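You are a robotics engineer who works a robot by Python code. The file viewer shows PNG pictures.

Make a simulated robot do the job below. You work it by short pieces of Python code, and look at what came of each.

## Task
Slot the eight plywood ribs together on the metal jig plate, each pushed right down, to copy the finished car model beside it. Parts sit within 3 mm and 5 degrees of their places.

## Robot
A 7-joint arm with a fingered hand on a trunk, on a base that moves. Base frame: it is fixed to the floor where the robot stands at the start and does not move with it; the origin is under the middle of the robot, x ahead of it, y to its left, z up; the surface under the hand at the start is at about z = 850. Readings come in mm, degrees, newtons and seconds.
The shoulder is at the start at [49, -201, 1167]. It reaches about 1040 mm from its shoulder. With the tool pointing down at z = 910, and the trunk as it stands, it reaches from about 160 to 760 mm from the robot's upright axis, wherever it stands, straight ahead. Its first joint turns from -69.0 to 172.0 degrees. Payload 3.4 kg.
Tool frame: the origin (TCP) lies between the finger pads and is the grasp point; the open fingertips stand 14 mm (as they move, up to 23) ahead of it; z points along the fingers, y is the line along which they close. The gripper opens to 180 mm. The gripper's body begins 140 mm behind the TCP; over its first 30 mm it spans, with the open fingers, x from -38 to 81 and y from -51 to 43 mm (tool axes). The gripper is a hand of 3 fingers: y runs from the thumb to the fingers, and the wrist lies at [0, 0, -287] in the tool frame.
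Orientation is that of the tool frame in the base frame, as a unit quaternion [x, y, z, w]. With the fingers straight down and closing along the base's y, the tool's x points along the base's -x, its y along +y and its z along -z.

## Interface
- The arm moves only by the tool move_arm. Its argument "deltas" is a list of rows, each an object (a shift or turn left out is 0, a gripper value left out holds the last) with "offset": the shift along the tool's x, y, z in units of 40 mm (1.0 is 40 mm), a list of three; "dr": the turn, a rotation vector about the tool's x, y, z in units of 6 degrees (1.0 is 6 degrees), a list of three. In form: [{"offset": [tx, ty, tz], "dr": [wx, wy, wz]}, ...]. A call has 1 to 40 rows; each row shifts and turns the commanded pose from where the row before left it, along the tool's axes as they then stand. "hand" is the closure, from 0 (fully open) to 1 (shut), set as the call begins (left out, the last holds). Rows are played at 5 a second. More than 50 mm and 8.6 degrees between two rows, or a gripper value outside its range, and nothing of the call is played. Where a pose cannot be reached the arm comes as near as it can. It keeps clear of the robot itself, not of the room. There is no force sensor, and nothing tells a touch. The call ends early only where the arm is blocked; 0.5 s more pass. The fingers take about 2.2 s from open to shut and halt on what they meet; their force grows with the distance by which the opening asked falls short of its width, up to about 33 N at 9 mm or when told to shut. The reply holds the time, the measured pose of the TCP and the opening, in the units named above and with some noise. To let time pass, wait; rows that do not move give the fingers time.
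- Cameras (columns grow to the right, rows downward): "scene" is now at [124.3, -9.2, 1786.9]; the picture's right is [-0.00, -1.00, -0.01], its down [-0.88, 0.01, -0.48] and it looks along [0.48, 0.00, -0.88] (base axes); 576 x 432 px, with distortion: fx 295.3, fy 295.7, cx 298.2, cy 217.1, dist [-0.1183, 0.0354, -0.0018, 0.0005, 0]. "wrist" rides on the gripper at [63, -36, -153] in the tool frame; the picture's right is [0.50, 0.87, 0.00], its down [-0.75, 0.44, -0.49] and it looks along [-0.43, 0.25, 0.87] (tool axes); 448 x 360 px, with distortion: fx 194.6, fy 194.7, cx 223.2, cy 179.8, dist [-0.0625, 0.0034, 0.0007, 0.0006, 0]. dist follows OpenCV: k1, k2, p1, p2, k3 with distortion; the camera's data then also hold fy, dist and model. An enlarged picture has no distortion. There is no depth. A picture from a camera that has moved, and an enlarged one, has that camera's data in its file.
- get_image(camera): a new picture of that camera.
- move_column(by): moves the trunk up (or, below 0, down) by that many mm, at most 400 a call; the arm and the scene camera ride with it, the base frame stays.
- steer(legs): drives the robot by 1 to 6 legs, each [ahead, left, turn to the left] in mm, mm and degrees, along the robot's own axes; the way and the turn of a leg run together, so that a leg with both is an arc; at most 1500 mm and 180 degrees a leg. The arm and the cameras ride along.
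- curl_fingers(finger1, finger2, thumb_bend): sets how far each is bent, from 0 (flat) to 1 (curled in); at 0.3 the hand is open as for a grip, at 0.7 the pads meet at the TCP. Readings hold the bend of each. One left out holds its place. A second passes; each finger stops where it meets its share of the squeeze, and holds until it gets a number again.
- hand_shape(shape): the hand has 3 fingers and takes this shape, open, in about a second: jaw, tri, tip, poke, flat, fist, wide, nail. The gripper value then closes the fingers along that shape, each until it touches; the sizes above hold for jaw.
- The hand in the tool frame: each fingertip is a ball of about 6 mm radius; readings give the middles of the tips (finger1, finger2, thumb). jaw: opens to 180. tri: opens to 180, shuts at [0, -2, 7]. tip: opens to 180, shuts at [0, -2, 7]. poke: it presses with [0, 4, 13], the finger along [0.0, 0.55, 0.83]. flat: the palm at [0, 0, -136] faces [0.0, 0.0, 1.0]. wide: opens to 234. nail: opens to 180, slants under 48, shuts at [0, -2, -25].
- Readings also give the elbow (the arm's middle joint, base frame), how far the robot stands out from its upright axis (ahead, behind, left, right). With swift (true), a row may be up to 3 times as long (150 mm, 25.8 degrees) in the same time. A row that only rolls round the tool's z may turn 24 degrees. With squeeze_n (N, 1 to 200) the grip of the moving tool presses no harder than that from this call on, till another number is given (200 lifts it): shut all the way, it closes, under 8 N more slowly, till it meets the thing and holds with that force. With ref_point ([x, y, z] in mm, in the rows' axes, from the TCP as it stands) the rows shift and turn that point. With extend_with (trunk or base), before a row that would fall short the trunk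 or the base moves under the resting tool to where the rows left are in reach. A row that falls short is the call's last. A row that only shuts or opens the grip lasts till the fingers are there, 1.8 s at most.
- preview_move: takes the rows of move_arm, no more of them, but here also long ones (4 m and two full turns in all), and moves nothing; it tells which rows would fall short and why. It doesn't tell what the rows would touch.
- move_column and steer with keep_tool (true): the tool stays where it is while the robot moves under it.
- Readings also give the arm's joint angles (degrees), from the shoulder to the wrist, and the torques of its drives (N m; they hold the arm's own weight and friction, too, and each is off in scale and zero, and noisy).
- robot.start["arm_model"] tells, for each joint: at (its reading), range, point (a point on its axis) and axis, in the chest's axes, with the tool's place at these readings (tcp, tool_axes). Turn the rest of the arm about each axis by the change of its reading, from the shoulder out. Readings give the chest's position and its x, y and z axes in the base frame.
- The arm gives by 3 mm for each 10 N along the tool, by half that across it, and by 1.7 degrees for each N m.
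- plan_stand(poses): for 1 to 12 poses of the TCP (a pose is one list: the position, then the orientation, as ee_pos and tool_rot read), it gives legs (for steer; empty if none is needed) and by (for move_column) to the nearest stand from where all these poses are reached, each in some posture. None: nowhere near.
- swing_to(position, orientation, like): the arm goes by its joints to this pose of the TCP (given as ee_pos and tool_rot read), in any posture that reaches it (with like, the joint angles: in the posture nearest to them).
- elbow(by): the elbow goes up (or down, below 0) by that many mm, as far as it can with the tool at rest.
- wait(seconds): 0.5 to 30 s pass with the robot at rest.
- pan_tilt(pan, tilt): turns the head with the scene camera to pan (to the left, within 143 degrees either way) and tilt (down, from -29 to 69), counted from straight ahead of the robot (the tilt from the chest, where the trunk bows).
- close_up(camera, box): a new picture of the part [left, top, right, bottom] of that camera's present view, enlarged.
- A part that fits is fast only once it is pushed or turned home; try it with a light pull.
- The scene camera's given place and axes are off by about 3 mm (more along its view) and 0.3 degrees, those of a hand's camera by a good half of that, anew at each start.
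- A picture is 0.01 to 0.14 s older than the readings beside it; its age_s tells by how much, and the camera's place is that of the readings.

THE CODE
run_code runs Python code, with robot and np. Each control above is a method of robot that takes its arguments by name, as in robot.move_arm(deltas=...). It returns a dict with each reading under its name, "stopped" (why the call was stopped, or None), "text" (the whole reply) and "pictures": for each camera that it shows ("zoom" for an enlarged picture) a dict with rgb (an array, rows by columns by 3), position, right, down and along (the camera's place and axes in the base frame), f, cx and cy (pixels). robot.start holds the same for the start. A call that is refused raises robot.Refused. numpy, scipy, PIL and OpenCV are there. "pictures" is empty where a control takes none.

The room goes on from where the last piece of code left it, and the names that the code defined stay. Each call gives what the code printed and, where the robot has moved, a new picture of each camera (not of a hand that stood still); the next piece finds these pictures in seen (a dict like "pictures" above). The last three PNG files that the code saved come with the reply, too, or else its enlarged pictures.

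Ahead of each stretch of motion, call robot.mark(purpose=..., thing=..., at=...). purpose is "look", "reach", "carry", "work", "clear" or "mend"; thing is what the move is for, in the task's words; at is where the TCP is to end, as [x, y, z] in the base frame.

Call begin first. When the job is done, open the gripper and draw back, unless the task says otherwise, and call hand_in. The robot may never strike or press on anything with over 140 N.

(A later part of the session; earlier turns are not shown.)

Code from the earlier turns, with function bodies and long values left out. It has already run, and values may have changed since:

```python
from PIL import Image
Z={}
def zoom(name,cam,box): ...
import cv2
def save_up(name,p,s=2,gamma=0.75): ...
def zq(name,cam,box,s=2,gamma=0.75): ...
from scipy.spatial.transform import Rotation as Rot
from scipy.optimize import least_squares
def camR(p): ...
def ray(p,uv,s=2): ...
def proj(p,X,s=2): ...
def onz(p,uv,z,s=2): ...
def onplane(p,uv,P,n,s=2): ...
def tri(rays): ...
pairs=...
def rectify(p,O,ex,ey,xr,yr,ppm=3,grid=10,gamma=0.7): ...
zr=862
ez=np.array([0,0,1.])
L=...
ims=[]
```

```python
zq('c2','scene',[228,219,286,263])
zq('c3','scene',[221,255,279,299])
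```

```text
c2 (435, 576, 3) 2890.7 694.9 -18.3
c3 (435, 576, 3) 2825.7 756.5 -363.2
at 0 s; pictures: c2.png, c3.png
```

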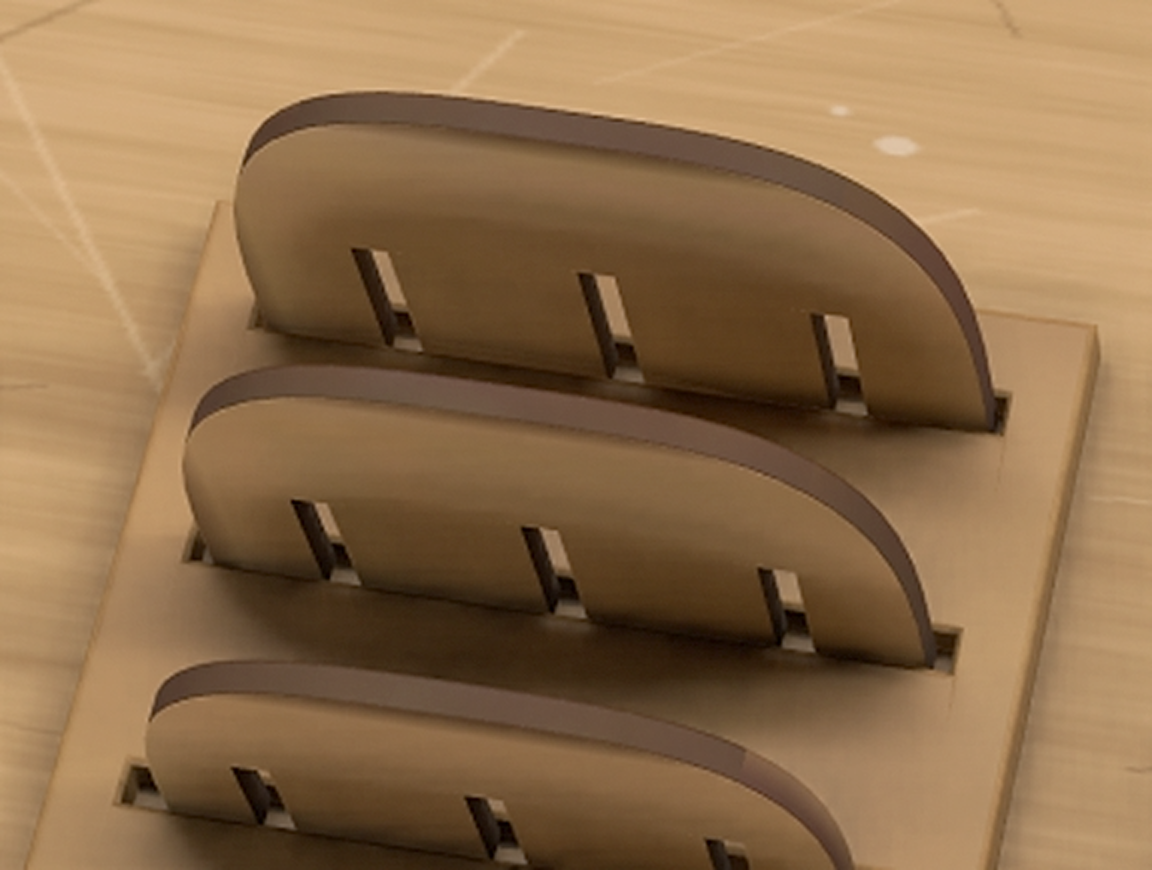

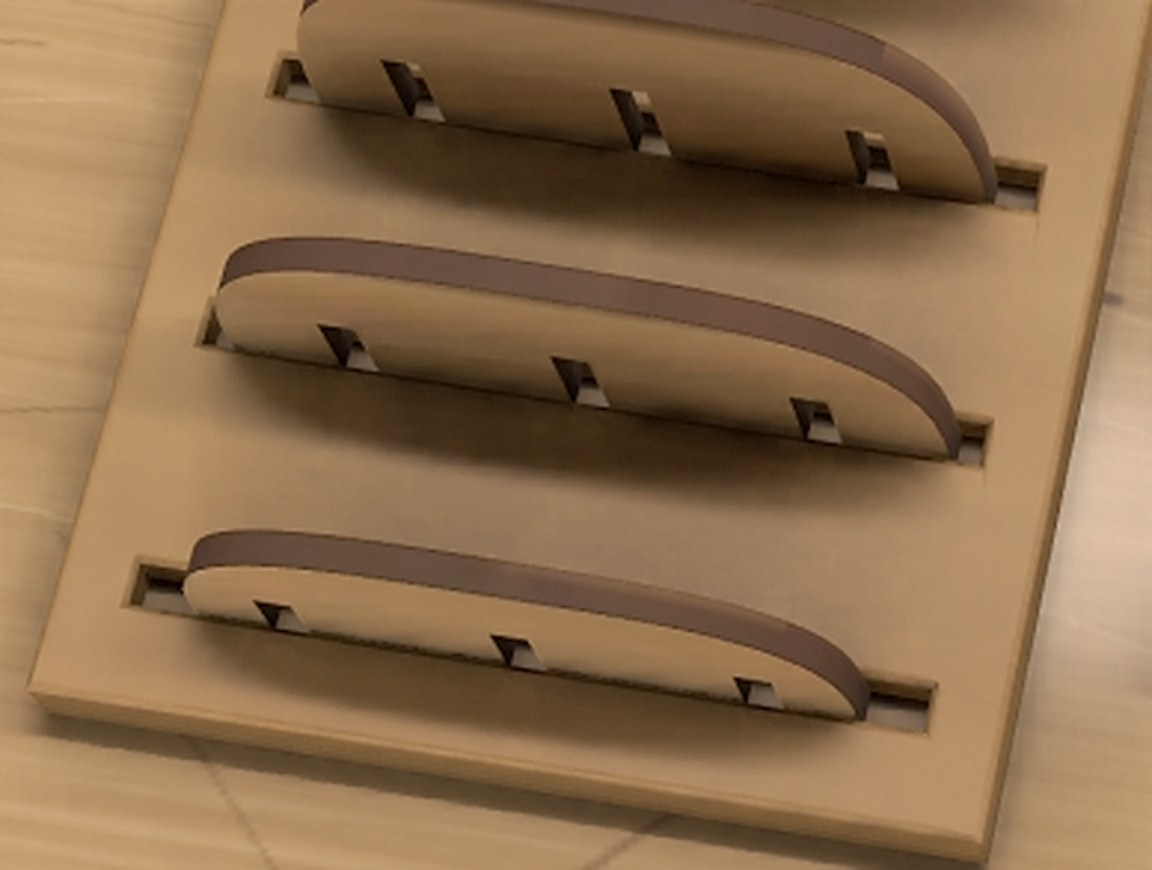

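```python
# near edges of the grooves in the cross rack (c2, c3)
G={'X5':('c2',(247,326),(1003,435)),'X4':('c2',(181,562),(954,674)),'X3':('c3',(266,96),(1038,211)),'X2':('c3',(195,346),(985,467)),'X1':('c3',(122,605),(929,733))}
ims=[]
for k,(n,a,b) in G.items():
    a=onz(Z[n],a,zr);b=onz(Z[n],b,zr);d=b-a
    print(k,a,b,(a+b)/2,np.linalg.norm(d),np.degrees(np.arctan2(d[1],d[0])))
    e=d/np.linalg.norm(d); nrm=np.array([-e[1],e[0],0])
    ims.append(rectify(Z['c1'],(a+b)/2+nrm*1.2,e,ez,(-80,80),(-10,105),ppm=3.5))
ims.append(np.zeros_like(ims[0]))
Image.fromarray(np.vstack([np.hstack(ims[i:i+2]) for i in (0,2,4)])).save('rect.png')
print('rack corners',onz(Z['c3'],(28,690),zr),onz(Z['c3'],(984,840),zr),onz(Z['c2'],(1097,326),zr),onz(Z['c2'],(218,201),zr))
# model: base corners and cross ribs' feet
print('model base',onz(Z['m1'],(131,652),zr),onz(Z['m2'],(946,830),zr),onz(Z['m2'],(873,268),zr))
for nm,uv in [('m1',(408,626)),('m1',(634,709)),('m1',(888,790)),('m2',(48,528)),('m2',(258,596)),('m2',(473,643)),('m2',(682,683))]:
    print(nm,onz(Z[nm],uv,zr))
```

```text
X5 [562.36 196.1  862.  ] [540.56  61.8  862.  ] [551.46 128.95 862.  ] 136.06367017096542 -99.22061256824806
X4 [517.33 203.37 862.  ] [495.89  68.89 862.  ] [506.61 136.13 862.  ] 136.18494854527341 -99.05727435661375
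X3 [472.97 210.37 862.  ] [451.45  75.81 862.  ] [462.21 143.09 862.  ] 136.27025904869268 -99.08761415639223
X2 [428.24 217.78 862.  ] [406.63  83.02 862.  ] [417.44 150.4  862.  ] 136.48895293581347 -99.11230468840051
X1 [383.93 225.03 862.  ] [362.13  90.32 862.  ] [373.03 157.68 862.  ] 136.46415439627964 -99.19581369651921
rack corners [369.87 238.87 862.  ] [344.73  80.59 862.  ] [561.51  45.8  862.  ] [587.08 203.57 862.  ]
model base [ 362.43 -447.98  862.  ] [ 267.83 -776.04  862.  ] [ 421.85 -820.77  862.  ]
m1 [ 368.23 -514.25  862.  ]
m1 [ 348.65 -561.4   862.  ]
m1 [ 329.9  -614.15  862.  ]
m2 [ 348.55 -561.77  862.  ]
m2 [ 329.74 -613.83  862.  ]
m2 [ 316.87 -668.19  862.  ]
m2 [ 306.03 -720.9   862.  ]
at 0 s; pictures: rect.png
```

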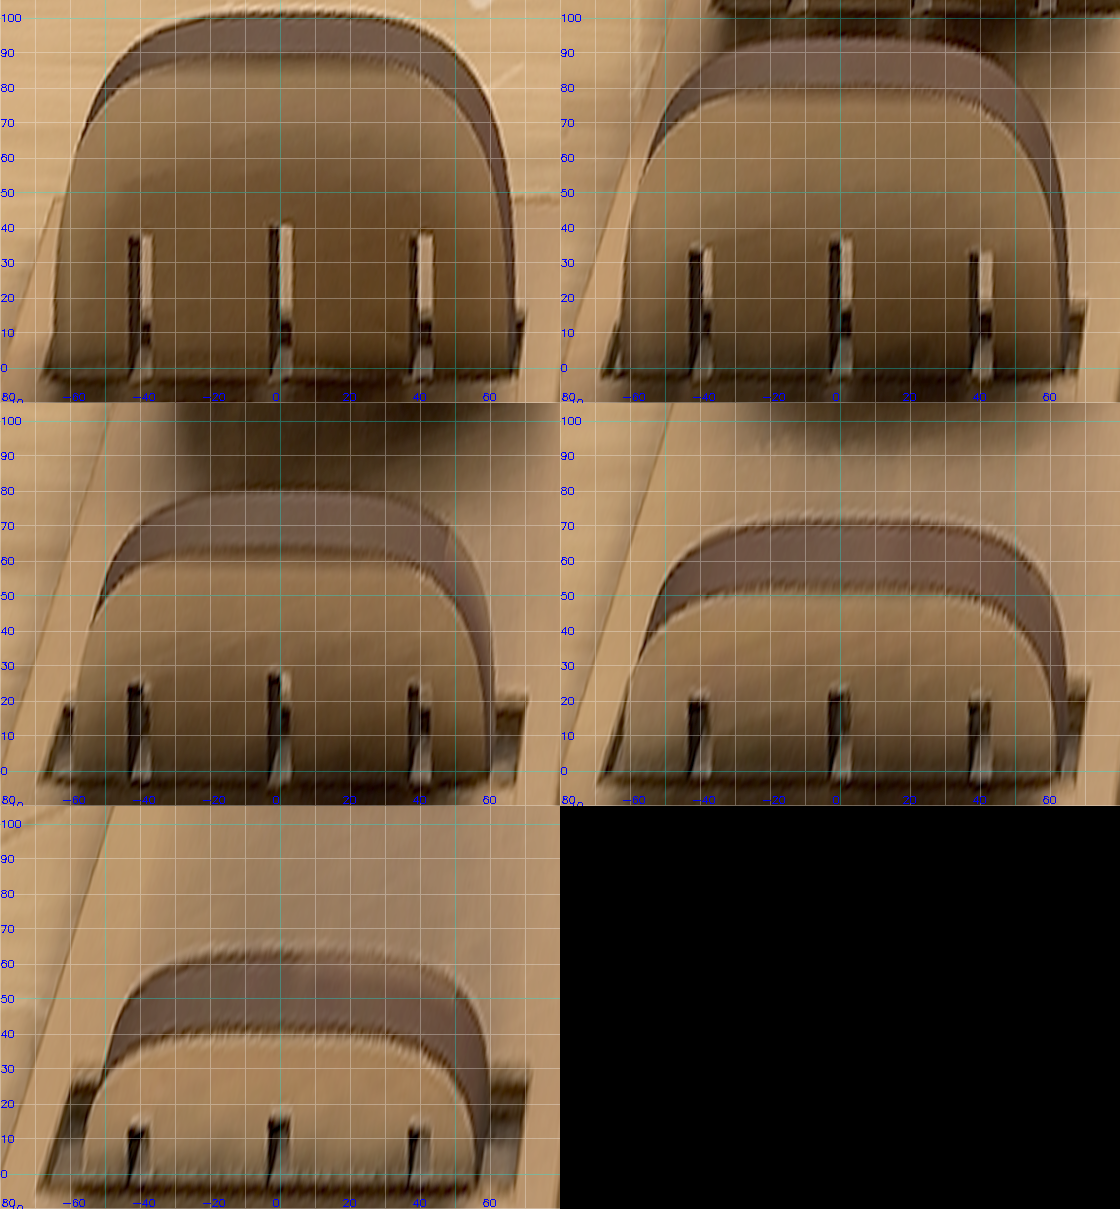

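```python
def pose_of(r): return np.array(r['ee_pos'],float), Rot.from_quat(r['tool_rot']).as_matrix()
P0,R0=pose_of(robot.start)
def draw_tips(name,r,out,s=2):
    p=Z[name];P,R=pose_of(r)
    im=np.array(Image.open(name+'.png'))
    for t in r['fingertips']:
        X=P+R@np.array(t); uv=proj(p,X,s)[0]
        dep=(X-p['position'])@p['along']
        cv2.circle(im,tuple(int(round(a)) for a in uv),int(6*p['f']*s/dep),(255,0,0),1)
        for dz in (-10,-20,-30):
            uv=proj(p,X+R@np.array([0,0,dz]),s)[0]; cv2.circle(im,tuple(int(round(a)) for a in uv),2,(255,255,0),-1)
    Image.fromarray(im).save(out)
zq('h4','scene',[402,252,434,284])
zq('h5','wrist',[305,75,405,175])
for n in ('h4','h3','h5'): draw_tips(n,robot.start,'t_'+n+'.png')
```

```text
h4 (435, 576, 3) 3827.6 -1303.4 -460.6
h5 (358, 448, 3) 639.2 -235.8 374.2
at 0 s; pictures: t_h4.png, t_h3.png, t_h5.png
```

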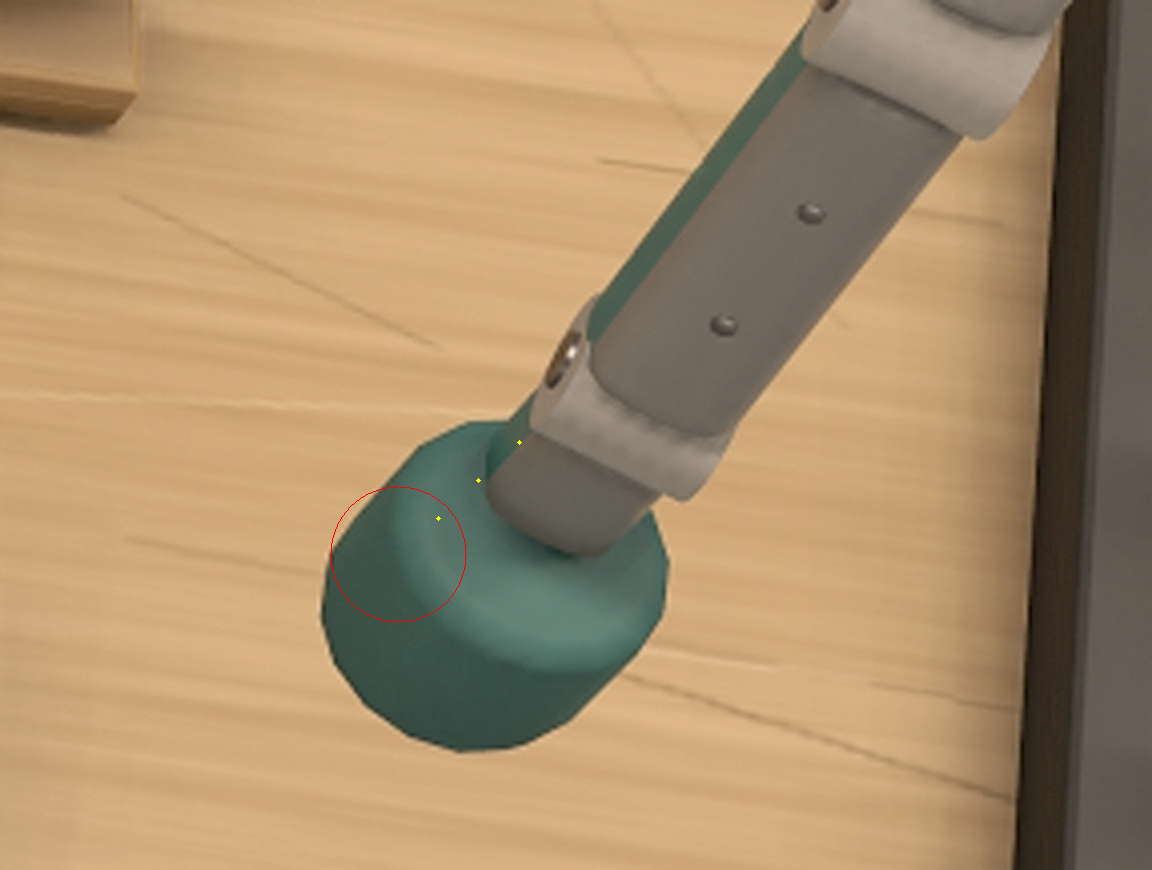

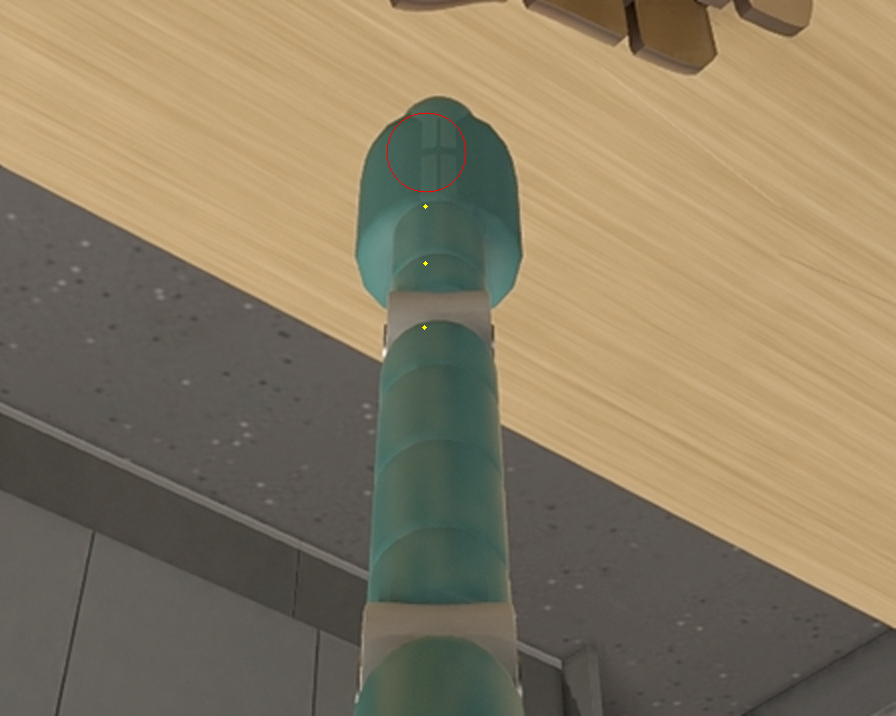

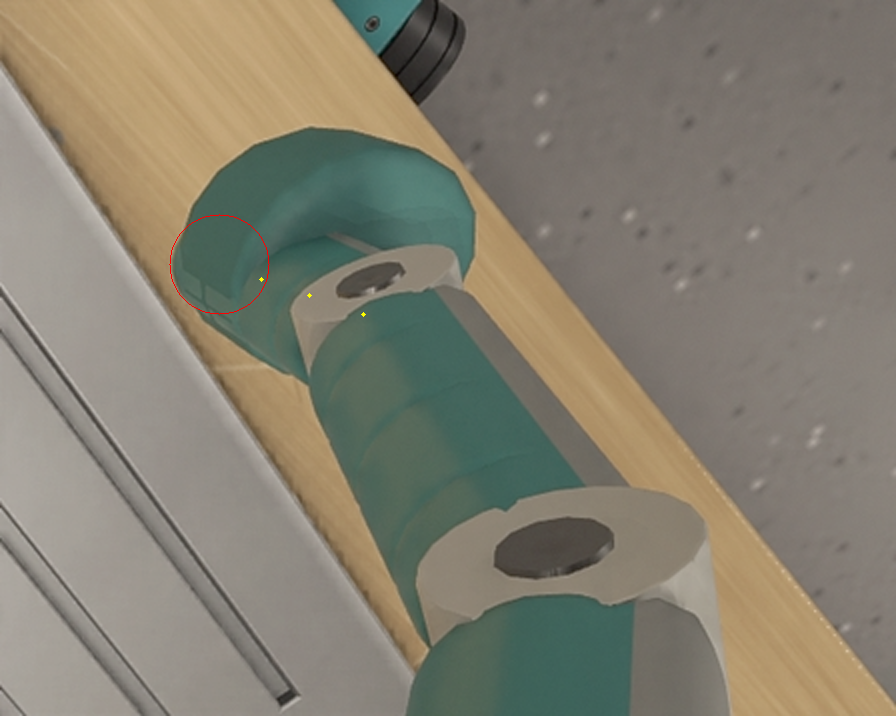

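```python
zq('j2','scene',[290,254,322,286],gamma=1.2)
zq('j3','scene',[360,275,392,307],gamma=1.2)
zq('wj2','wrist',[240,82,290,130],gamma=1.2)
```

```text
j2 (435, 576, 3) 3959.2 182.5 -495.1
j3 (435, 576, 3) 3827.6 -738.6 -758.4
wj2 (358, 448, 3) 1390.6 -80.9 716.0
at 0 s; pictures: j2.png, j3.png, wj2.png
```

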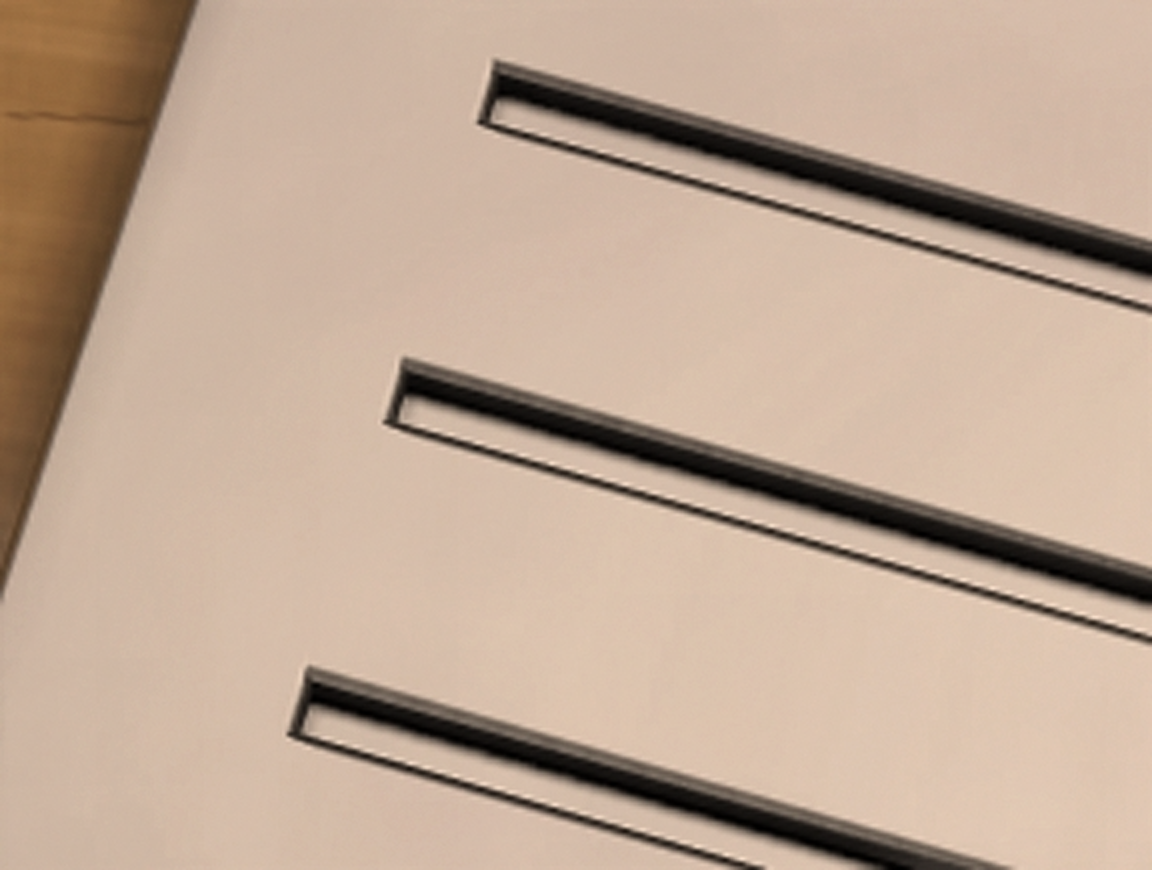

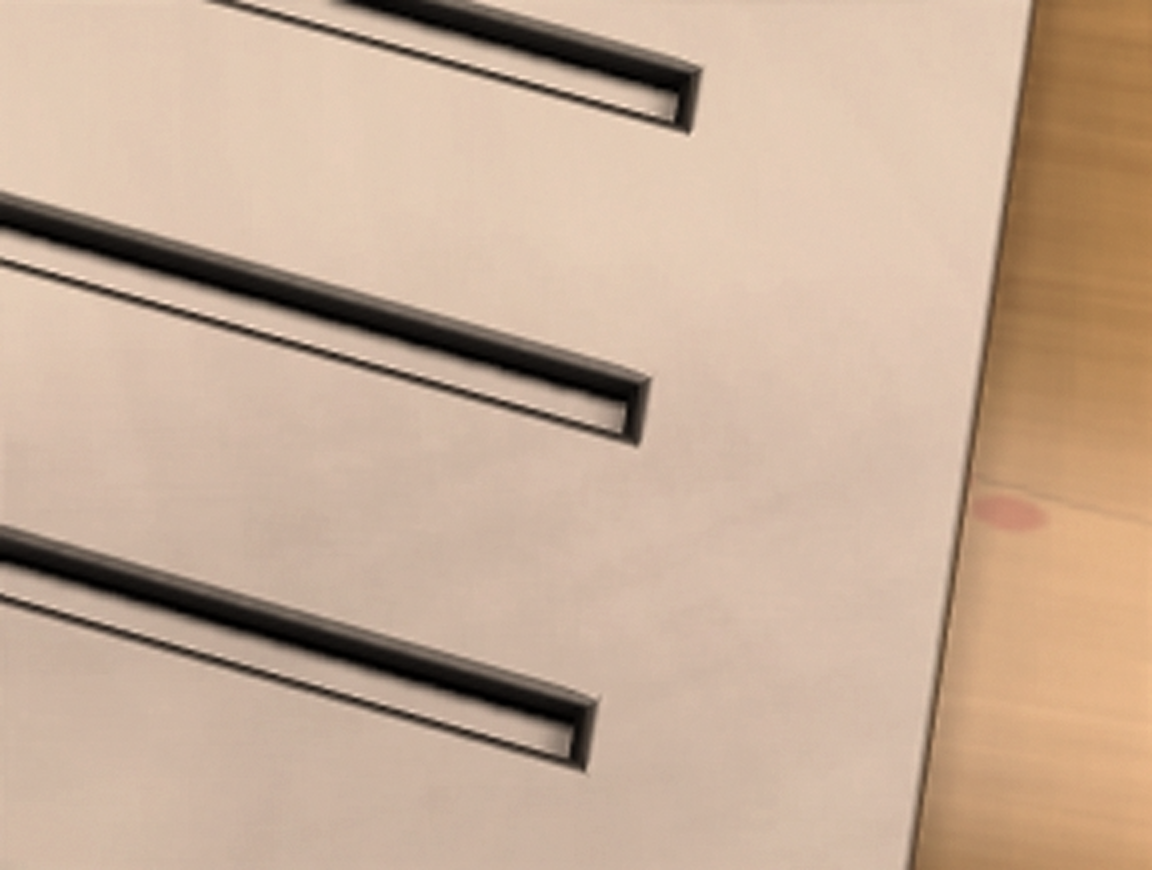

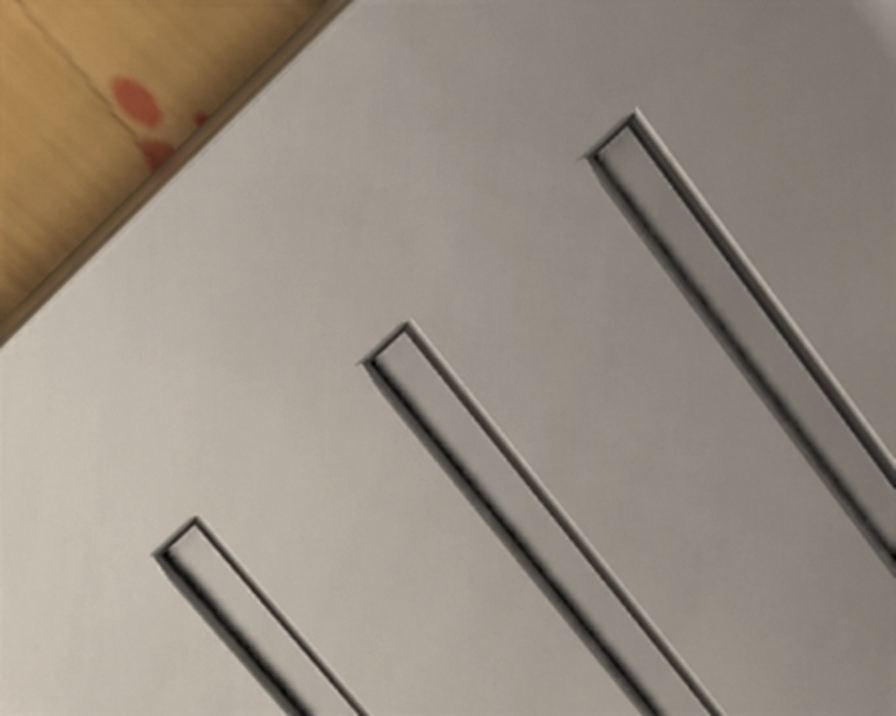

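```python
gl=[((495,60),(476,125)),((403,357),(383,424)),((307,666),(286,736))]
gr=[((704,66),(691,135)),((652,377),(639,448)),((601,698),(587,773))]
gw=[((151,554),(196,515)),((356,362),(410,318)),((580,157),(638,106))]
for a,b,c in zip(gl,gr,gw):
    A=[onz(Z['j2'],u,zr) for u in a];B=[onz(Z['j3'],u,zr) for u in b];C=[onz(Z['wj2'],u,zr) for u in c]
    ca,cb,cc=np.mean(A,0),np.mean(B,0),np.mean(C,0);d=cb-ca
    print(ca,cb,cc,'len',np.linalg.norm(d).round(2),'ang',np.degrees(np.arctan2(d[1],d[0])).round(2),'w',[np.linalg.norm(q[0]-q[1]).round(2) for q in (A,B,C)])
def Rpsi(psi):
    return np.array([[-1,0,0],[0,1,0],[0,0,-1.]])@Rot.from_euler('z',psi,degrees=True).as_matrix()
def one_row(P,R,P2,R2):
    return {'offset':list(map(float,R.T@(P2-P)/40)),'dr':list(map(float,Rot.from_matrix(R.T@R2).as_rotvec(degrees=True)/6))}
way=[([610,-245,1040],-81),([610,-245,960],-81),([610,-245,1060],-81),([405,-160,980],-73),([405,-160,1060],-73),([565,-200,1060],-81),([565,-200,950],-81),([565,-200,1060],-81),([460,-180,1060],-170),([365,-150,1000],-253),([365,-150,950],-253),([365,-150,1050],-253),([375,157,1000],-261),([375,157,910],-261),([375,157,1020],-261),([435,-35,1020],-163),([435,-35,930],-163)]
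rows=[];P,R=P0,R0
for p,ps in way:
    p=np.array(p,float);rows.append(one_row(P,R,p,Rpsi(ps)));P,R=p,Rpsi(ps)
for n in (2,7,11,14,17):
    try:
        r=robot.preview_move(deltas=rows[:n]);print(n,r['text'])
    except Exception as e: print(n,e)
```

```text
[480.89 -20.63 862.  ] [ 404.8  -273.79  862.  ] [ 405.72 -264.62  862.  ] len 264.35 ang -106.73 w [np.float64(8.89), np.float64(9.14), np.float64(8.64)]
[442.44  -8.97 862.  ] [ 366.25 -262.1   862.  ] [ 367.27 -253.28  862.  ] len 264.35 ang -106.75 w [np.float64(8.84), np.float64(9.03), np.float64(9.5)]
[403.9    2.74 862.  ] [ 327.91 -250.74  862.  ] [ 328.62 -241.73  862.  ] len 264.63 ang -106.69 w [np.float64(8.88), np.float64(9.17), np.float64(9.82)]
2 every row is in reach
fingertips at the last pose, as now bent (base frame): [[549.0, -318.0, 955.0], [575.0, -154.0, 955.0], [704.0, -259.0, 955.0]]
7 every row is in reach
fingertips at the last pose, as now bent (base frame): [[504.0, -273.0, 945.0], [530.0, -109.0, 945.0], [659.0, -214.0, 945.0]]
11 every row is in reach
fingertips at the last pose, as now bent (base frame): [[434.0, -83.0, 944.0], [386.0, -242.0, 945.0], [272.0, -121.0, 944.0]]
14 would fall short: row 13, 14 (row 13: joint 2 at its end (1 is at the shoulder); short by 190.0 mm and 6.0 degrees; another posture of the arm reaches the last pose; with extend_with the robot looks for a place from which the rows are in reach)
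fingertips at the last pose, as now bent (base frame): [[434.0, 233.0, 904.0], [408.0, 69.0, 904.0], [279.0, 173.0, 904.0]]
17 would fall short: row 13, 14, 15, 16 (row 13: joint 2 at its end (1 is at the shoulder); short by 190.0 mm and 6.0 degrees; another posture of the arm reaches the last pose; with extend_with the robot looks for a place from which the rows are in reach)
fingertips at the last pose, as now bent (base frame): [[499.0, -104.0, 925.0], [341.0, -56.0, 924.0], [462.0, 58.0, 924.0]]
at 0 s; pictures: scene, wrist
```

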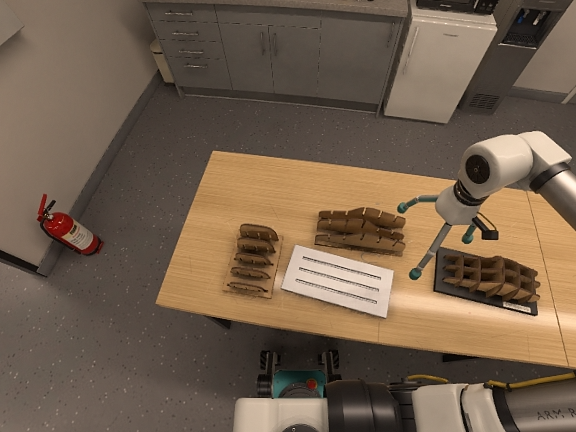

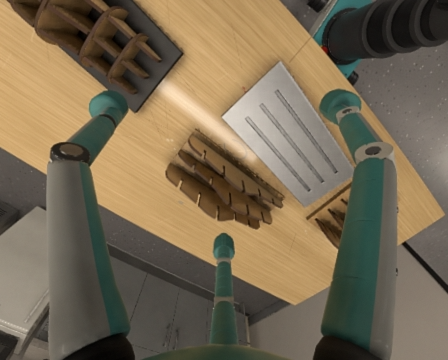

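```python
def prev(way,P=None,R=None):
    if P is None: P,R=P0,R0
    rows=[]
    for p,ps in way:
        p=np.array(p,float);rows.append(one_row(P,R,p,Rpsi(ps)));P,R=p,Rpsi(ps)
    r=robot.preview_move(deltas=rows);return r['text'].split('\n')[0]
for dy in (150,200,250,300):
    w=[([375,-100-dy,1050],-120),([375,157-dy,1000],-261),([375,157-dy,900],-261),([435,-35-dy,1020],-163),([555,129-dy,1050],-81),([555,129-dy,950],-81),([375,157-dy,900],-81),([370,-240-dy,1050],-163),([370,-240-dy,930],-163)]
    print(dy,prev(w))
am=robot.start['arm_model']
def fk(q,chestP,chestA):
    M=np.eye(3);t=np.zeros(3);pts=[]
    for i in range(7):
        a=np.array(am['axis'][i]);a/=np.linalg.norm(a);p=np.array(am['point'][i])
        pts.append(M@p+t)
        Ri=Rot.from_rotvec(a*np.radians(q[i]-am['at'][i])).as_matrix()
        t=M@(p-Ri@p)+t;M=M@Ri
    C=np.array(chestA).T
    return C@(M@np.array(am['tcp'])+t)+chestP, C@M@np.array(am['tool_axes']).T, [C@x+chestP for x in pts]
print(fk(robot.start['joint angles'],robot.start['chest position'],robot.start['chest axes']))
def quat(R): return list(map(float,Rot.from_matrix(R).as_quat()))
print(robot.plan_stand(poses=[[375,157,900]+quat(Rpsi(-81)),[555,129,950]+quat(Rpsi(-81)),[370,-240,930]+quat(Rpsi(-163))])['text'])
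```

```text
150 would fall short: row 2, 3, 4, 5, 6, 7 (row 2: joint 2 at its end (1 is at the shoulder); short by 37.0 mm and 20.0 degrees; another posture of the arm reaches the last pose; with extend_with the robot looks for a place from which the rows are in reach)
200 would fall short: row 5, 6 (row 5: joint 1, 2 at its end (1 is at the shoulder); short by 12.0 mm and 4.0 degrees; another posture of the arm reaches the last pose; with extend_with the robot looks for a place from which the rows are in reach)
250 would fall short: row 8 (row 8: joint 6 at its end (1 is at the shoulder); short by 27.0 mm and 5.0 degrees; another posture of the arm reaches the last pose; with extend_with the robot looks for a place from which the rows are in reach)
300 would fall short: row 8 (row 8: joint 1, 6 at its end (1 is at the shoulder); short by 30.0 mm and 6.0 degrees; another posture of the arm reaches the last pose; with extend_with the robot looks for a place from which the rows are in reach)
(array([ 415.65, -311.87, 1145.88]), array([[-1.  ,  0.  ,  0.  ],
       [ 0.  ,  1.  , -0.01],
       [-0.  , -0.01, -1.  ]]), [array([  49.61, -125.2 , 1167.5 ]), array([  49.65, -200.1 , 1167.52]), array([  54.16, -283.89, 1246.86]), array([  96.29, -474.1 , 1435.64]), array([ 212.15, -456.01, 1450.03]), array([ 415.23, -310.33, 1433.14]), array([ 415.31, -310.62, 1378.06])])
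legs: []
by: 0.0
at 0 s; pictures: scene, wrist
```

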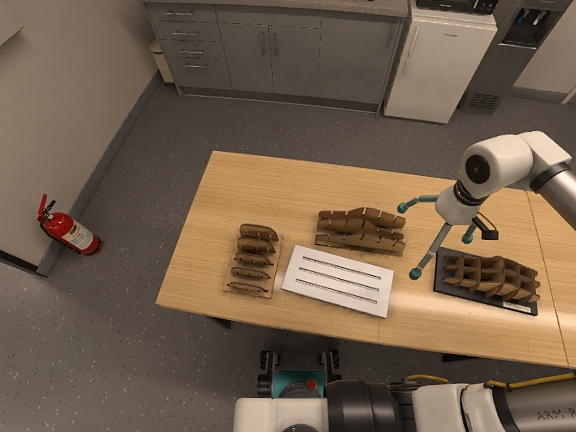

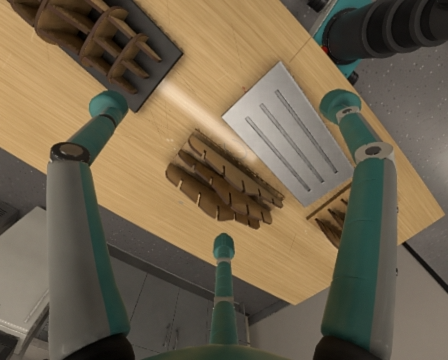

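```python
rng=np.array(am['range']);q0=np.array(robot.start['joint angles']);cP0=np.array(robot.start['chest position']);cA0=np.array(robot.start['chest axes'])
def ik(P,R,qi,cP,cA,w=None):
    mid=rng.mean(1);half=(rng[:,1]-rng[:,0])/2
    def f(q):
        p,r,_=fk(q,cP,cA)
        m=half-np.abs(q-mid)
        return np.r_[(p-P),Rot.from_matrix(r.T@R).as_rotvec(degrees=True)*5,1.5*np.exp(-m/15)]
    s=least_squares(f,qi,max_nfev=60)
    p,r,pts=fk(s.x,cP,cA)
    return s.x,np.linalg.norm(p-P),(half-np.abs(s.x-mid)).min(),pts[3]
longs=[([610,-245,960],-81),([610,-245,1060],-81),([397,-160,950],-73),([520,-235,950],-81),([435,-170,950],-73),([565,-200,1050],-81),([360,-150,1040],-253),([360,-150,950],-253)]
for dz in (0,100,200):
    print('dz',dz)
    for p,ps in longs:
        qi=q0.copy();qi[6]=110+ps
        q,e,m,el=ik(np.array(p,float),Rpsi(ps),qi,cP0+[0,0,dz],cA0);print('  ',p,ps,q.round(0),round(e,1),'margin',round(m),el.round(0))
cross=[([375,157,900],-81),([375,157,1000],-81),([551,129,950],-81),([551,129,1050],-81),([435,-35,940],-163),([373,-240,950],-163),([373,-240,1050],-163)]
for dz in (0,100,200):
  for dy in (0,150,250):
    print('dz',dz,'dy',dy,[ (round(ik(np.array(p,float),Rpsi(ps),np.r_[q0[:6],110+ps],cP0+[0,dy,dz],cA0)[2])) for p,ps in cross])
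```

```text
dz 0
   [610, -245, 960] -81 [-52. 138.  49.  81. -63.  77.  36.] 0.0 margin 9 [ 317. -439. 1311.]
   [610, -245, 1060] -81 [-49. 138.  57.  75. -63.  90.  35.] 0.0 margin 9 [ 308. -435. 1333.]
   [397, -160, 950] -73 [-43. 130.  51. 123. -70.  73.  78.] 0.0 margin 17 [ 263. -478. 1330.]
   [520, -235, 950] -81 [-45. 131.  45. 100. -67.  74.  47.] 0.0 margin 16 [ 271. -477. 1321.]
   [435, -170, 950] -73 [-44. 131.  51. 116. -70.  73.  72.] 0.0 margin 16 [ 270. -474. 1328.]
   [565, -200, 1050] -81 [-47. 137.  59.  87. -63.  88.  45.] 0.0 margin 10 [ 300. -440. 1337.]
   [360, -150, 1040] -253 [ -36.  129.   60.  124.  -61.   83. -100.] 0.0 margin 18 [ 234. -484. 1354.]
   [360, -150, 950] -253 [-42. 130.  53. 129. -71.  73. -96.] 0.0 margin 15 [ 260. -479. 1332.]
dz 100
   [610, -245, 960] -81 [-57. 141.  41.  82. -63.  64.  36.] 0.0 margin 6 [ 337. -429. 1387.]
   [610, -245, 1060] -81 [-52. 138.  49.  81. -63.  77.  36.] 0.0 margin 9 [ 317. -439. 1411.]
   [397, -160, 950] -73 [-51. 135.  43. 123. -80.  61.  83.] 0.0 margin 12 [ 300. -459. 1407.]
   [520, -235, 950] -81 [-51. 134.  38. 101. -70.  61.  48.] 0.0 margin 13 [ 299. -463. 1401.]
   [435, -170, 950] -73 [-51. 135.  43. 117. -78.  61.  76.] 0.0 margin 12 [ 304. -457. 1405.]
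   [565, -200, 1050] -81 [-51. 138.  51.  92. -66.  75.  47.] 0.0 margin 9 [ 313. -441. 1415.]
   [360, -150, 1040] -253 [-43. 130.  52. 129. -72.  72. -95.] 0.0 margin 15 [ 263. -478. 1430.]
   [360, -150, 950] -253 [-51. 135.  45. 129. -83.  61. -90.] 0.0 margin 12 [ 301. -458. 1408.]
dz 200
   [610, -245, 960] -81 [-64. 145.  33.  80. -59.  52.  35.] 0.0 margin 2 [ 366. -405. 1454.]
   [610, -245, 1060] -81 [-57. 141.  41.  82. -63.  64.  36.] 0.0 margin 6 [ 337. -429. 1487.]
   [397, -160, 950] -73 [-61. 141.  37. 119. -90.  49.  89.] 0.0 margin 5 [ 346. -425. 1471.]
   [520, -235, 950] -81 [-60. 140.  31.  98. -72.  47.  49.] 0.0 margin 6 [ 338. -435. 1470.]
   [435, -170, 950] -73 [-61. 141.  36. 113. -85.  48.  80.] 0.0 margin 5 [ 346. -425. 1471.]
   [565, -200, 1050] -81 [-57. 141.  43.  92. -68.  63.  47.] 0.0 margin 6 [ 336. -428. 1490.]
   [360, -150, 1040] -253 [-52. 135.  44. 129. -84.  60. -90.] 0.0 margin 12 [ 305. -455. 1505.]
   [360, -150, 950] -253 [-61. 142.  38. 125. -95.  50. -83.] 0.0 margin 5 [ 349. -421. 1469.]
dz 0 dy 0 [-29, -28, -27, -28, -2, 17, 22]
dz 0 dy 150 [-8, -6, -8, -8, 17, 26, 29]
dz 0 dy 250 [6, 9, 3, 3, 29, 35, 28]
dz 100 dy 0 [-30, -29, -27, -27, -5, 17, 17]
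dz 100 dy 150 [-11, -8, -10, -8, 13, 25, 26]
dz 100 dy 250 [1, 6, 0, 3, 25, 36, 35]
dz 200 dy 0 [-32, -30, -29, -27, -9, 14, 17]
dz 200 dy 150 [-16, -11, -13, -10, 6, 29, 25]
dz 200 dy 250 [-5, 1, -4, 0, 14, 40, 36]
at 0 s; pictures: none, as the robot has not moved
```

```python
from scipy.spatial.transform import Slerp
from scipy.interpolate import CubicSpline
CMD={'P':P0.copy(),'R':R0.copy()}
LOG=[]
def psi_of(R):
    return np.degrees(np.arctan2(R[1,0]+R[0,1],R[1,1]-R[0,0]))
def tilt_of(R): return np.degrees(R[:2,2])
def show(r):
    P,R=pose_of(r)
    print('t',r['t'],'stop',r['stopped'],'P',P,'psi %.2f'%psi_of(R),'zaxis tilt',tilt_of(R),'| meas-cmd',P-CMD['P'],Rot.from_matrix(R@CMD['R'].T).as_rotvec(degrees=True))
    print('  w',r['gripper_width'],'tips',r['fingertips'],'q',r['joint angles'],'chest',r['chest position'])
def rows_from(poses):
    P,R=CMD['P'],CMD['R'];rows=[]
    for p,r in poses:
        rows.append(one_row(P,R,p,r));P,R=p,r
    return rows
def path(way,vmax=40,wmax=8.0,blend=25,ramp=2.0,nmin=1):
    """way: list of (P,R); corners rounded; eased start and end. Returns the row poses."""
    Ps=[CMD['P']]+[np.array(w[0],float) for w in way];Rs=[CMD['R']]+[w[1] for w in way]
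    dP=[];dR=[]
    for i in range(len(Ps)-1):
        rv=Rot.from_matrix(Rs[i+1]@Rs[i].T).as_rotvec()
        n=max(2,int(max(np.linalg.norm(Ps[i+1]-Ps[i]),np.degrees(np.linalg.norm(rv))*vmax/wmax)*2))
        for k in range(n):
            dP.append(Ps[i]+(Ps[i+1]-Ps[i])*k/n);dR.append(Rot.from_rotvec(rv*k/n)*Rot.from_matrix(Rs[i]))
    dP.append(Ps[-1]);dR.append(Rot.from_matrix(Rs[-1]))
    dP=np.array(dP);Q=np.array([r.as_quat() for r in dR])
    for i in range(1,len(Q)):
        if Q[i]@Q[i-1]<0:Q[i]*=-1
    A=np.hstack([dP,Q])
    if len(way)>1 and blend>0:
        h=int(blend*2);B=A.copy()
        for i in range(len(A)):
            k=min(h,i,len(A)-1-i);B[i]=A[i-k:i+k+1].mean(0)
        A=B
    Rr=Rot.from_quat(A[:,3:])
    ds=np.maximum(np.linalg.norm(np.diff(A[:,:3],axis=0),axis=1)/vmax,np.degrees((Rr[1:]*Rr[:-1].inv()).magnitude())/wmax)
    s=np.r_[0,np.cumsum(ds+1e-9)];S=s[-1]
    n=max(nmin,int(np.ceil(S+min(ramp,S))))
    tt=(np.arange(n)+0.5);v=np.minimum(1,np.minimum(tt,n-tt)/max(ramp,1e-6));u=np.cumsum(v)/v.sum()*S
    out=[]
    for x in u:
        a=np.array([np.interp(x,s,A[:,j]) for j in range(7)]);out.append((a[:3],Rot.from_quat(a[3:]).as_matrix()))
    out[-1]=(Ps[-1],Rs[-1])
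    return out
def play(poses,**kw):
    rows=rows_from(poses)
    r=robot.move_arm(deltas=rows,**kw)
    CMD['P'],CMD['R']=poses[-1][0].copy(),poses[-1][1].copy()
    LOG.append(r);show(r)
    if r['stopped'] : print(r['text'])
    return r
def go(way,vmax=40,wmax=8.0,blend=25,ramp=2.0,nmin=1,**kw):
    return play(path(way,vmax,wmax,blend,ramp,nmin),**kw)
def mark(purpose,thing,at): robot.mark(purpose=purpose,thing=thing,at=[float(round(a,1)) for a in at])
# keep a fine set of start pictures for the calibration
def tiles(cam,boxes):
    return [robot.close_up(camera=cam,box=[float(x) for x in b])['pictures']['zoom'] for b in boxes]
V={}
V['s0']=dict(cam='scene',r=robot.start,pics=tiles('scene',[[275,238,345,300],[330,255,400,322],[308,198,365,258],[355,200,412,262],[226,218,290,266],[218,252,282,302]]))
V['w0']=dict(cam='wrist',r=robot.start,pics=tiles('wrist',[[215,55,305,145],[255,120,350,215],[160,122,240,205],[205,160,290,235]]))
Rg=Rpsi(-80.9)
gC=np.array([609.4,-251.5,949.])+5*Rg[:,1]
mark('reach','tall long rib (centre)',gC)
ps=path([(gC+[0,0,62],Rg)])
print(len(ps),robot.preview_move(deltas=rows_from(ps))['text'])
r=play(ps,hand=0.79)
print(r['text'])
```

```text
13 every row is in reach
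fingertips at the last pose, as now bent (base frame): [[543.0, -324.0, 1006.0], [569.0, -160.0, 1006.0], [698.0, -265.0, 1006.0]]
t 4.0 stop None P [ 603.1 -250.  1013.8] psi -80.76 zaxis tilt [ 0.15 -0.17] | meas-cmd [-1.36  0.71  2.8 ] [-0.17 -0.15 -0.14]
  w 36.8 tips [[21.6, 14.0, 6.8], [-21.3, 13.3, 7.7], [0.0, -24.5, 6.8]] q [-40.9, 141.8, 38.5, 81.9, -54.2, 77.1, 33.3] chest [33.1, -5.2, 1168.0]
t: 4.0
ee_pos: [603.1, -250.0, 1013.8]
tool_rot: [-0.648, 0.762, -0.002, 0.0]
gripper_width: 36.8
shape: jaw
bend: [0.62, 0.62, 0.62]
fingertips: [[21.6, 14.0, 6.8], [-21.3, 13.3, 7.7], [0.0, -24.5, 6.8]]
joint angles: [-40.9, 141.8, 38.5, 81.9, -54.2, 77.1, 33.3]
joint torques: [19.71, 8.5, 11.5, -4.11, 1.15, 0.12, -0.17]
elbow: [294.5, -423.4, 1366.6]
joints allow a turn about the tool's z of: [140.0, -210.0]
trunk travel left (down, up): [-275.0, 267.0]
robot x, y, heading: [3.9, 2.0, 0.0]
stands out: [678.0, 256.0, 237.0, 515.0]
chest position: [33.1, -5.2, 1168.0]
chest axes: [[0.9951, 0.0005, -0.0993], [0.0, 1.0, 0.0044], [0.0993, -0.0044, 0.995]]
head pan, tilt: [-0.2, 61.0]
at 4 s; pictures: scene, wrist, 045_zoom.png, 046_zoom.png, 047_zoom.png
```

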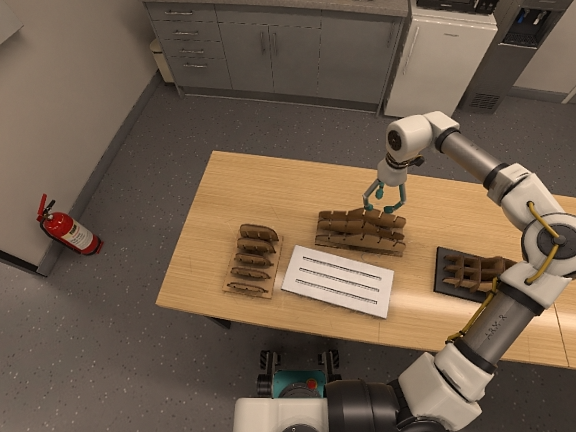

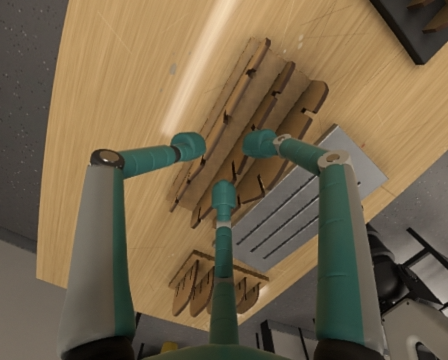

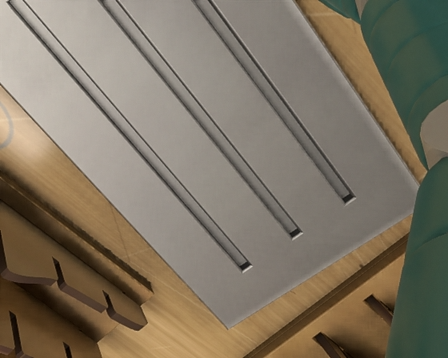

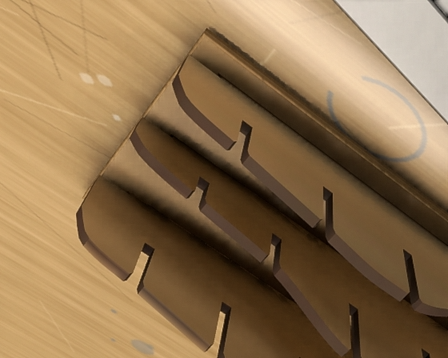

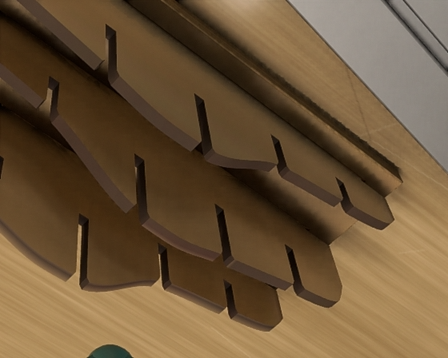

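```python
r1=r
zq('a1','wrist',[190,25,335,145])
zq('a2','wrist',[155,120,290,235])
zq('a3','wrist',[225,160,345,285])
a4=robot.close_up(camera='wrist',box=[305,110,400,205])['pictures']['zoom'];Z['a4']=a4
for n in ('a1','a2','a3','a4'): print(Z[n]['position'],Z[n]['right'],Z[n]['along'])
print(seen['wrist']['position'],r['pictures']['wrist']['position'])
```

```text
a1 (358, 448, 3) 533.6 107.9 454.1
a2 (358, 448, 3) 598.3 226.3 186.5
a3 (358, 448, 3) 536.0 46.1 55.9
[ 627.7 -317.  1167.7] [-0.93 -0.35 -0.  ] [-0.17  0.46 -0.87]
[ 627.7 -317.  1167.7] [-0.93 -0.35 -0.  ] [-0.17  0.46 -0.87]
[ 627.7 -317.  1167.7] [-0.93 -0.35 -0.  ] [-0.17  0.46 -0.87]
[ 627.7 -317.  1167.7] [-0.93 -0.35 -0.  ] [-0.17  0.46 -0.87]
Traceback (most recent call last):
  File "code17", line 8, in <module>
    print(seen['wrist']['position'],r['pictures']['wrist']['position'])
                                    ~~~~~~~~~~~~~^^^^^^^^^
KeyError: 'wrist'
at 4 s; pictures: a1.png, a2.png, a3.png
```

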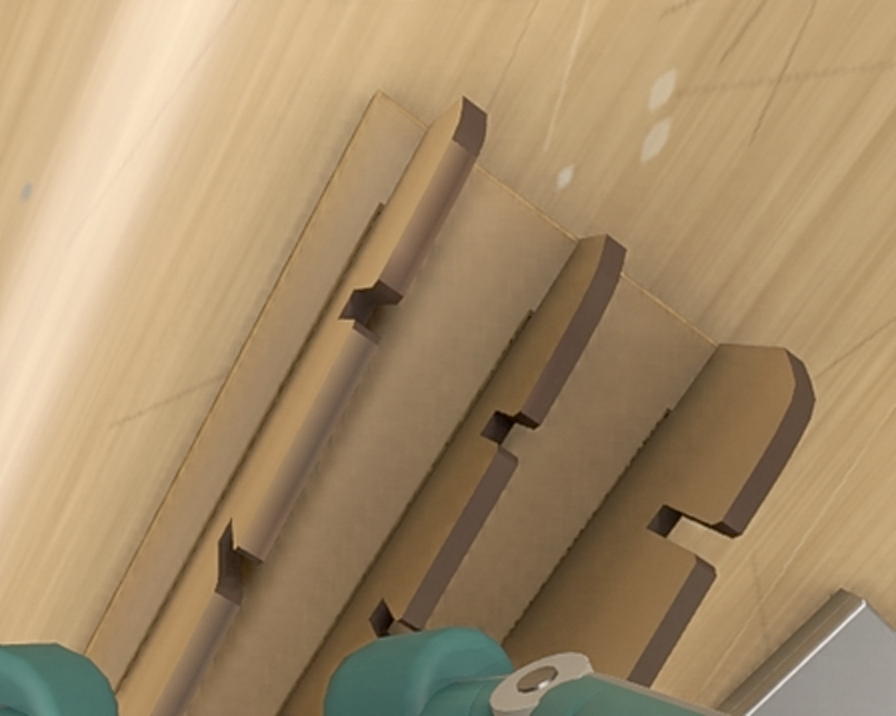

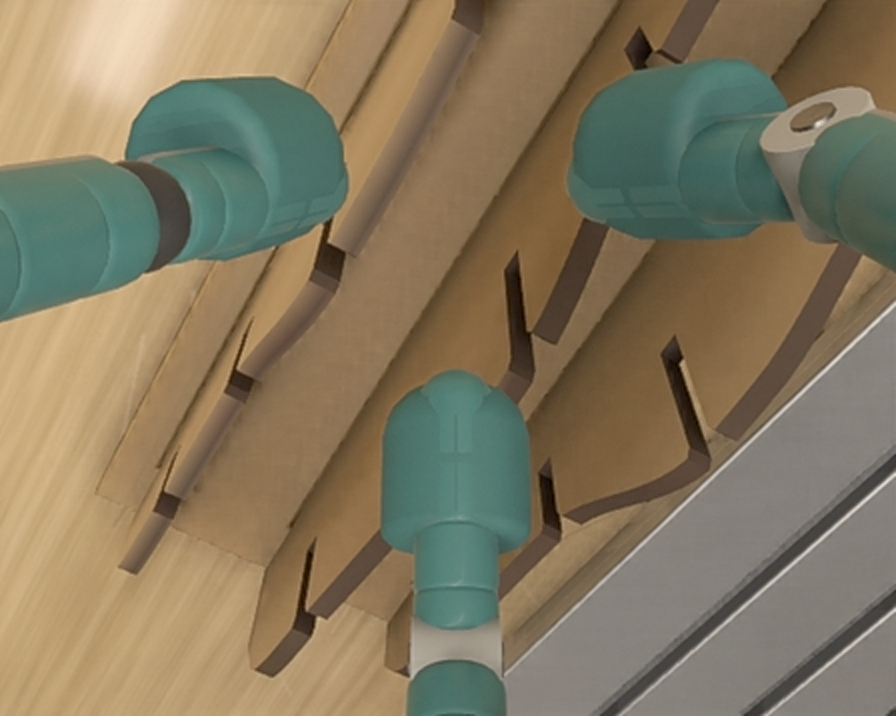

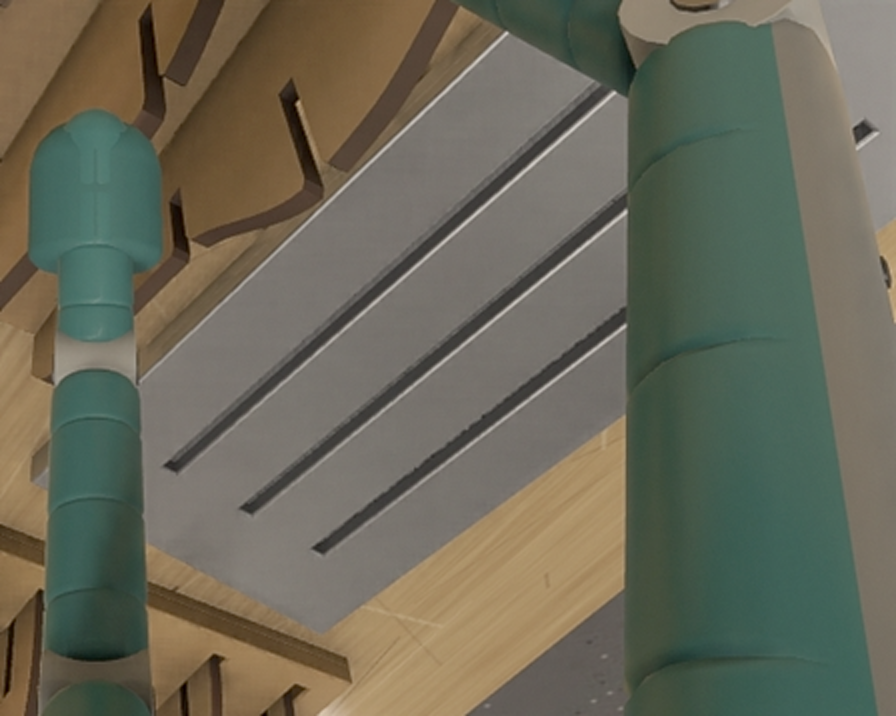

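```python
V['w1']=dict(cam='wrist',r=r1,pics=[Z[n] for n in ('a1','a2','a3','a4')])
def rect2(pics,O,ex,ey,xr,yr,ppm):
    xs=np.arange(xr[0],xr[1],1/ppm); ys=np.arange(yr[1],yr[0],-1/ppm)
    X,Y=np.meshgrid(xs,ys);P=(O+X[...,None]*ex+Y[...,None]*ey).reshape(-1,3)
    out=np.zeros(X.shape+(3,),np.float32);best=np.full(X.shape,-1e9)
    for p in pics:
        uv=proj(p,P,1).reshape(*X.shape,2).astype(np.float32);H,W=p['rgb'].shape[:2]
        m=np.minimum(np.minimum(uv[...,0],W-1-uv[...,0]),np.minimum(uv[...,1],H-1-uv[...,1]))
        im=cv2.remap(p['rgb'].astype(np.float32),uv[...,0],uv[...,1],cv2.INTER_CUBIC)
        k=(m>best)&(m>0);out[k]=im[k];best[k]=m[k]
    return out,xs,ys
def gridify(im,xs,ys,g=10,gamma=0.65,lab=10):
    im=((im.clip(0,255)/255.)**gamma*255).astype(np.uint8).copy();ppm=1/(xs[1]-xs[0]);ov=im.copy()
    for x in np.arange(np.ceil(xs[0]/g)*g,xs[-1],g):
        c=int(round((x-xs[0])*ppm));cv2.line(ov,(c,0),(c,im.shape[0]),(255,255,255),1)
    for y in np.arange(np.ceil(ys[-1]/g)*g,ys[0],g):
        c=int(round((ys[0]-y)*ppm));cv2.line(ov,(0,c),(im.shape[1],c),(255,255,255),1)
    im=cv2.addWeighted(ov,0.25,im,0.75,0)
    for x in np.arange(np.ceil(xs[0]/lab)*lab,xs[-1],lab): cv2.putText(im,'%d'%x,(int((x-xs[0])*ppm)-8,im.shape[0]-3),0,0.38,(0,0,255),1)
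    for y in np.arange(np.ceil(ys[-1]/lab)*lab,ys[0],lab): cv2.putText(im,'%d'%y,(0,int((ys[0]-y)*ppm)+4),0,0.38,(0,0,255),1)
    return im
a,b=L['A'];e=(b-a)/np.linalg.norm(b-a)
im,xs,ys=rect2([Z['l2'],Z['l3']],(a+b)/2,e,ez,(-158,12),(-8,110),7);Image.fromarray(gridify(im,xs,ys)).save('r1.png')
im,xs,ys=rect2([Z['l2'],Z['l3']],(a+b)/2,e,ez,(-12,158),(-8,110),7);Image.fromarray(gridify(im,xs,ys)).save('r2.png')
```

```text
at 4 s; pictures: r1.png, r2.png
```

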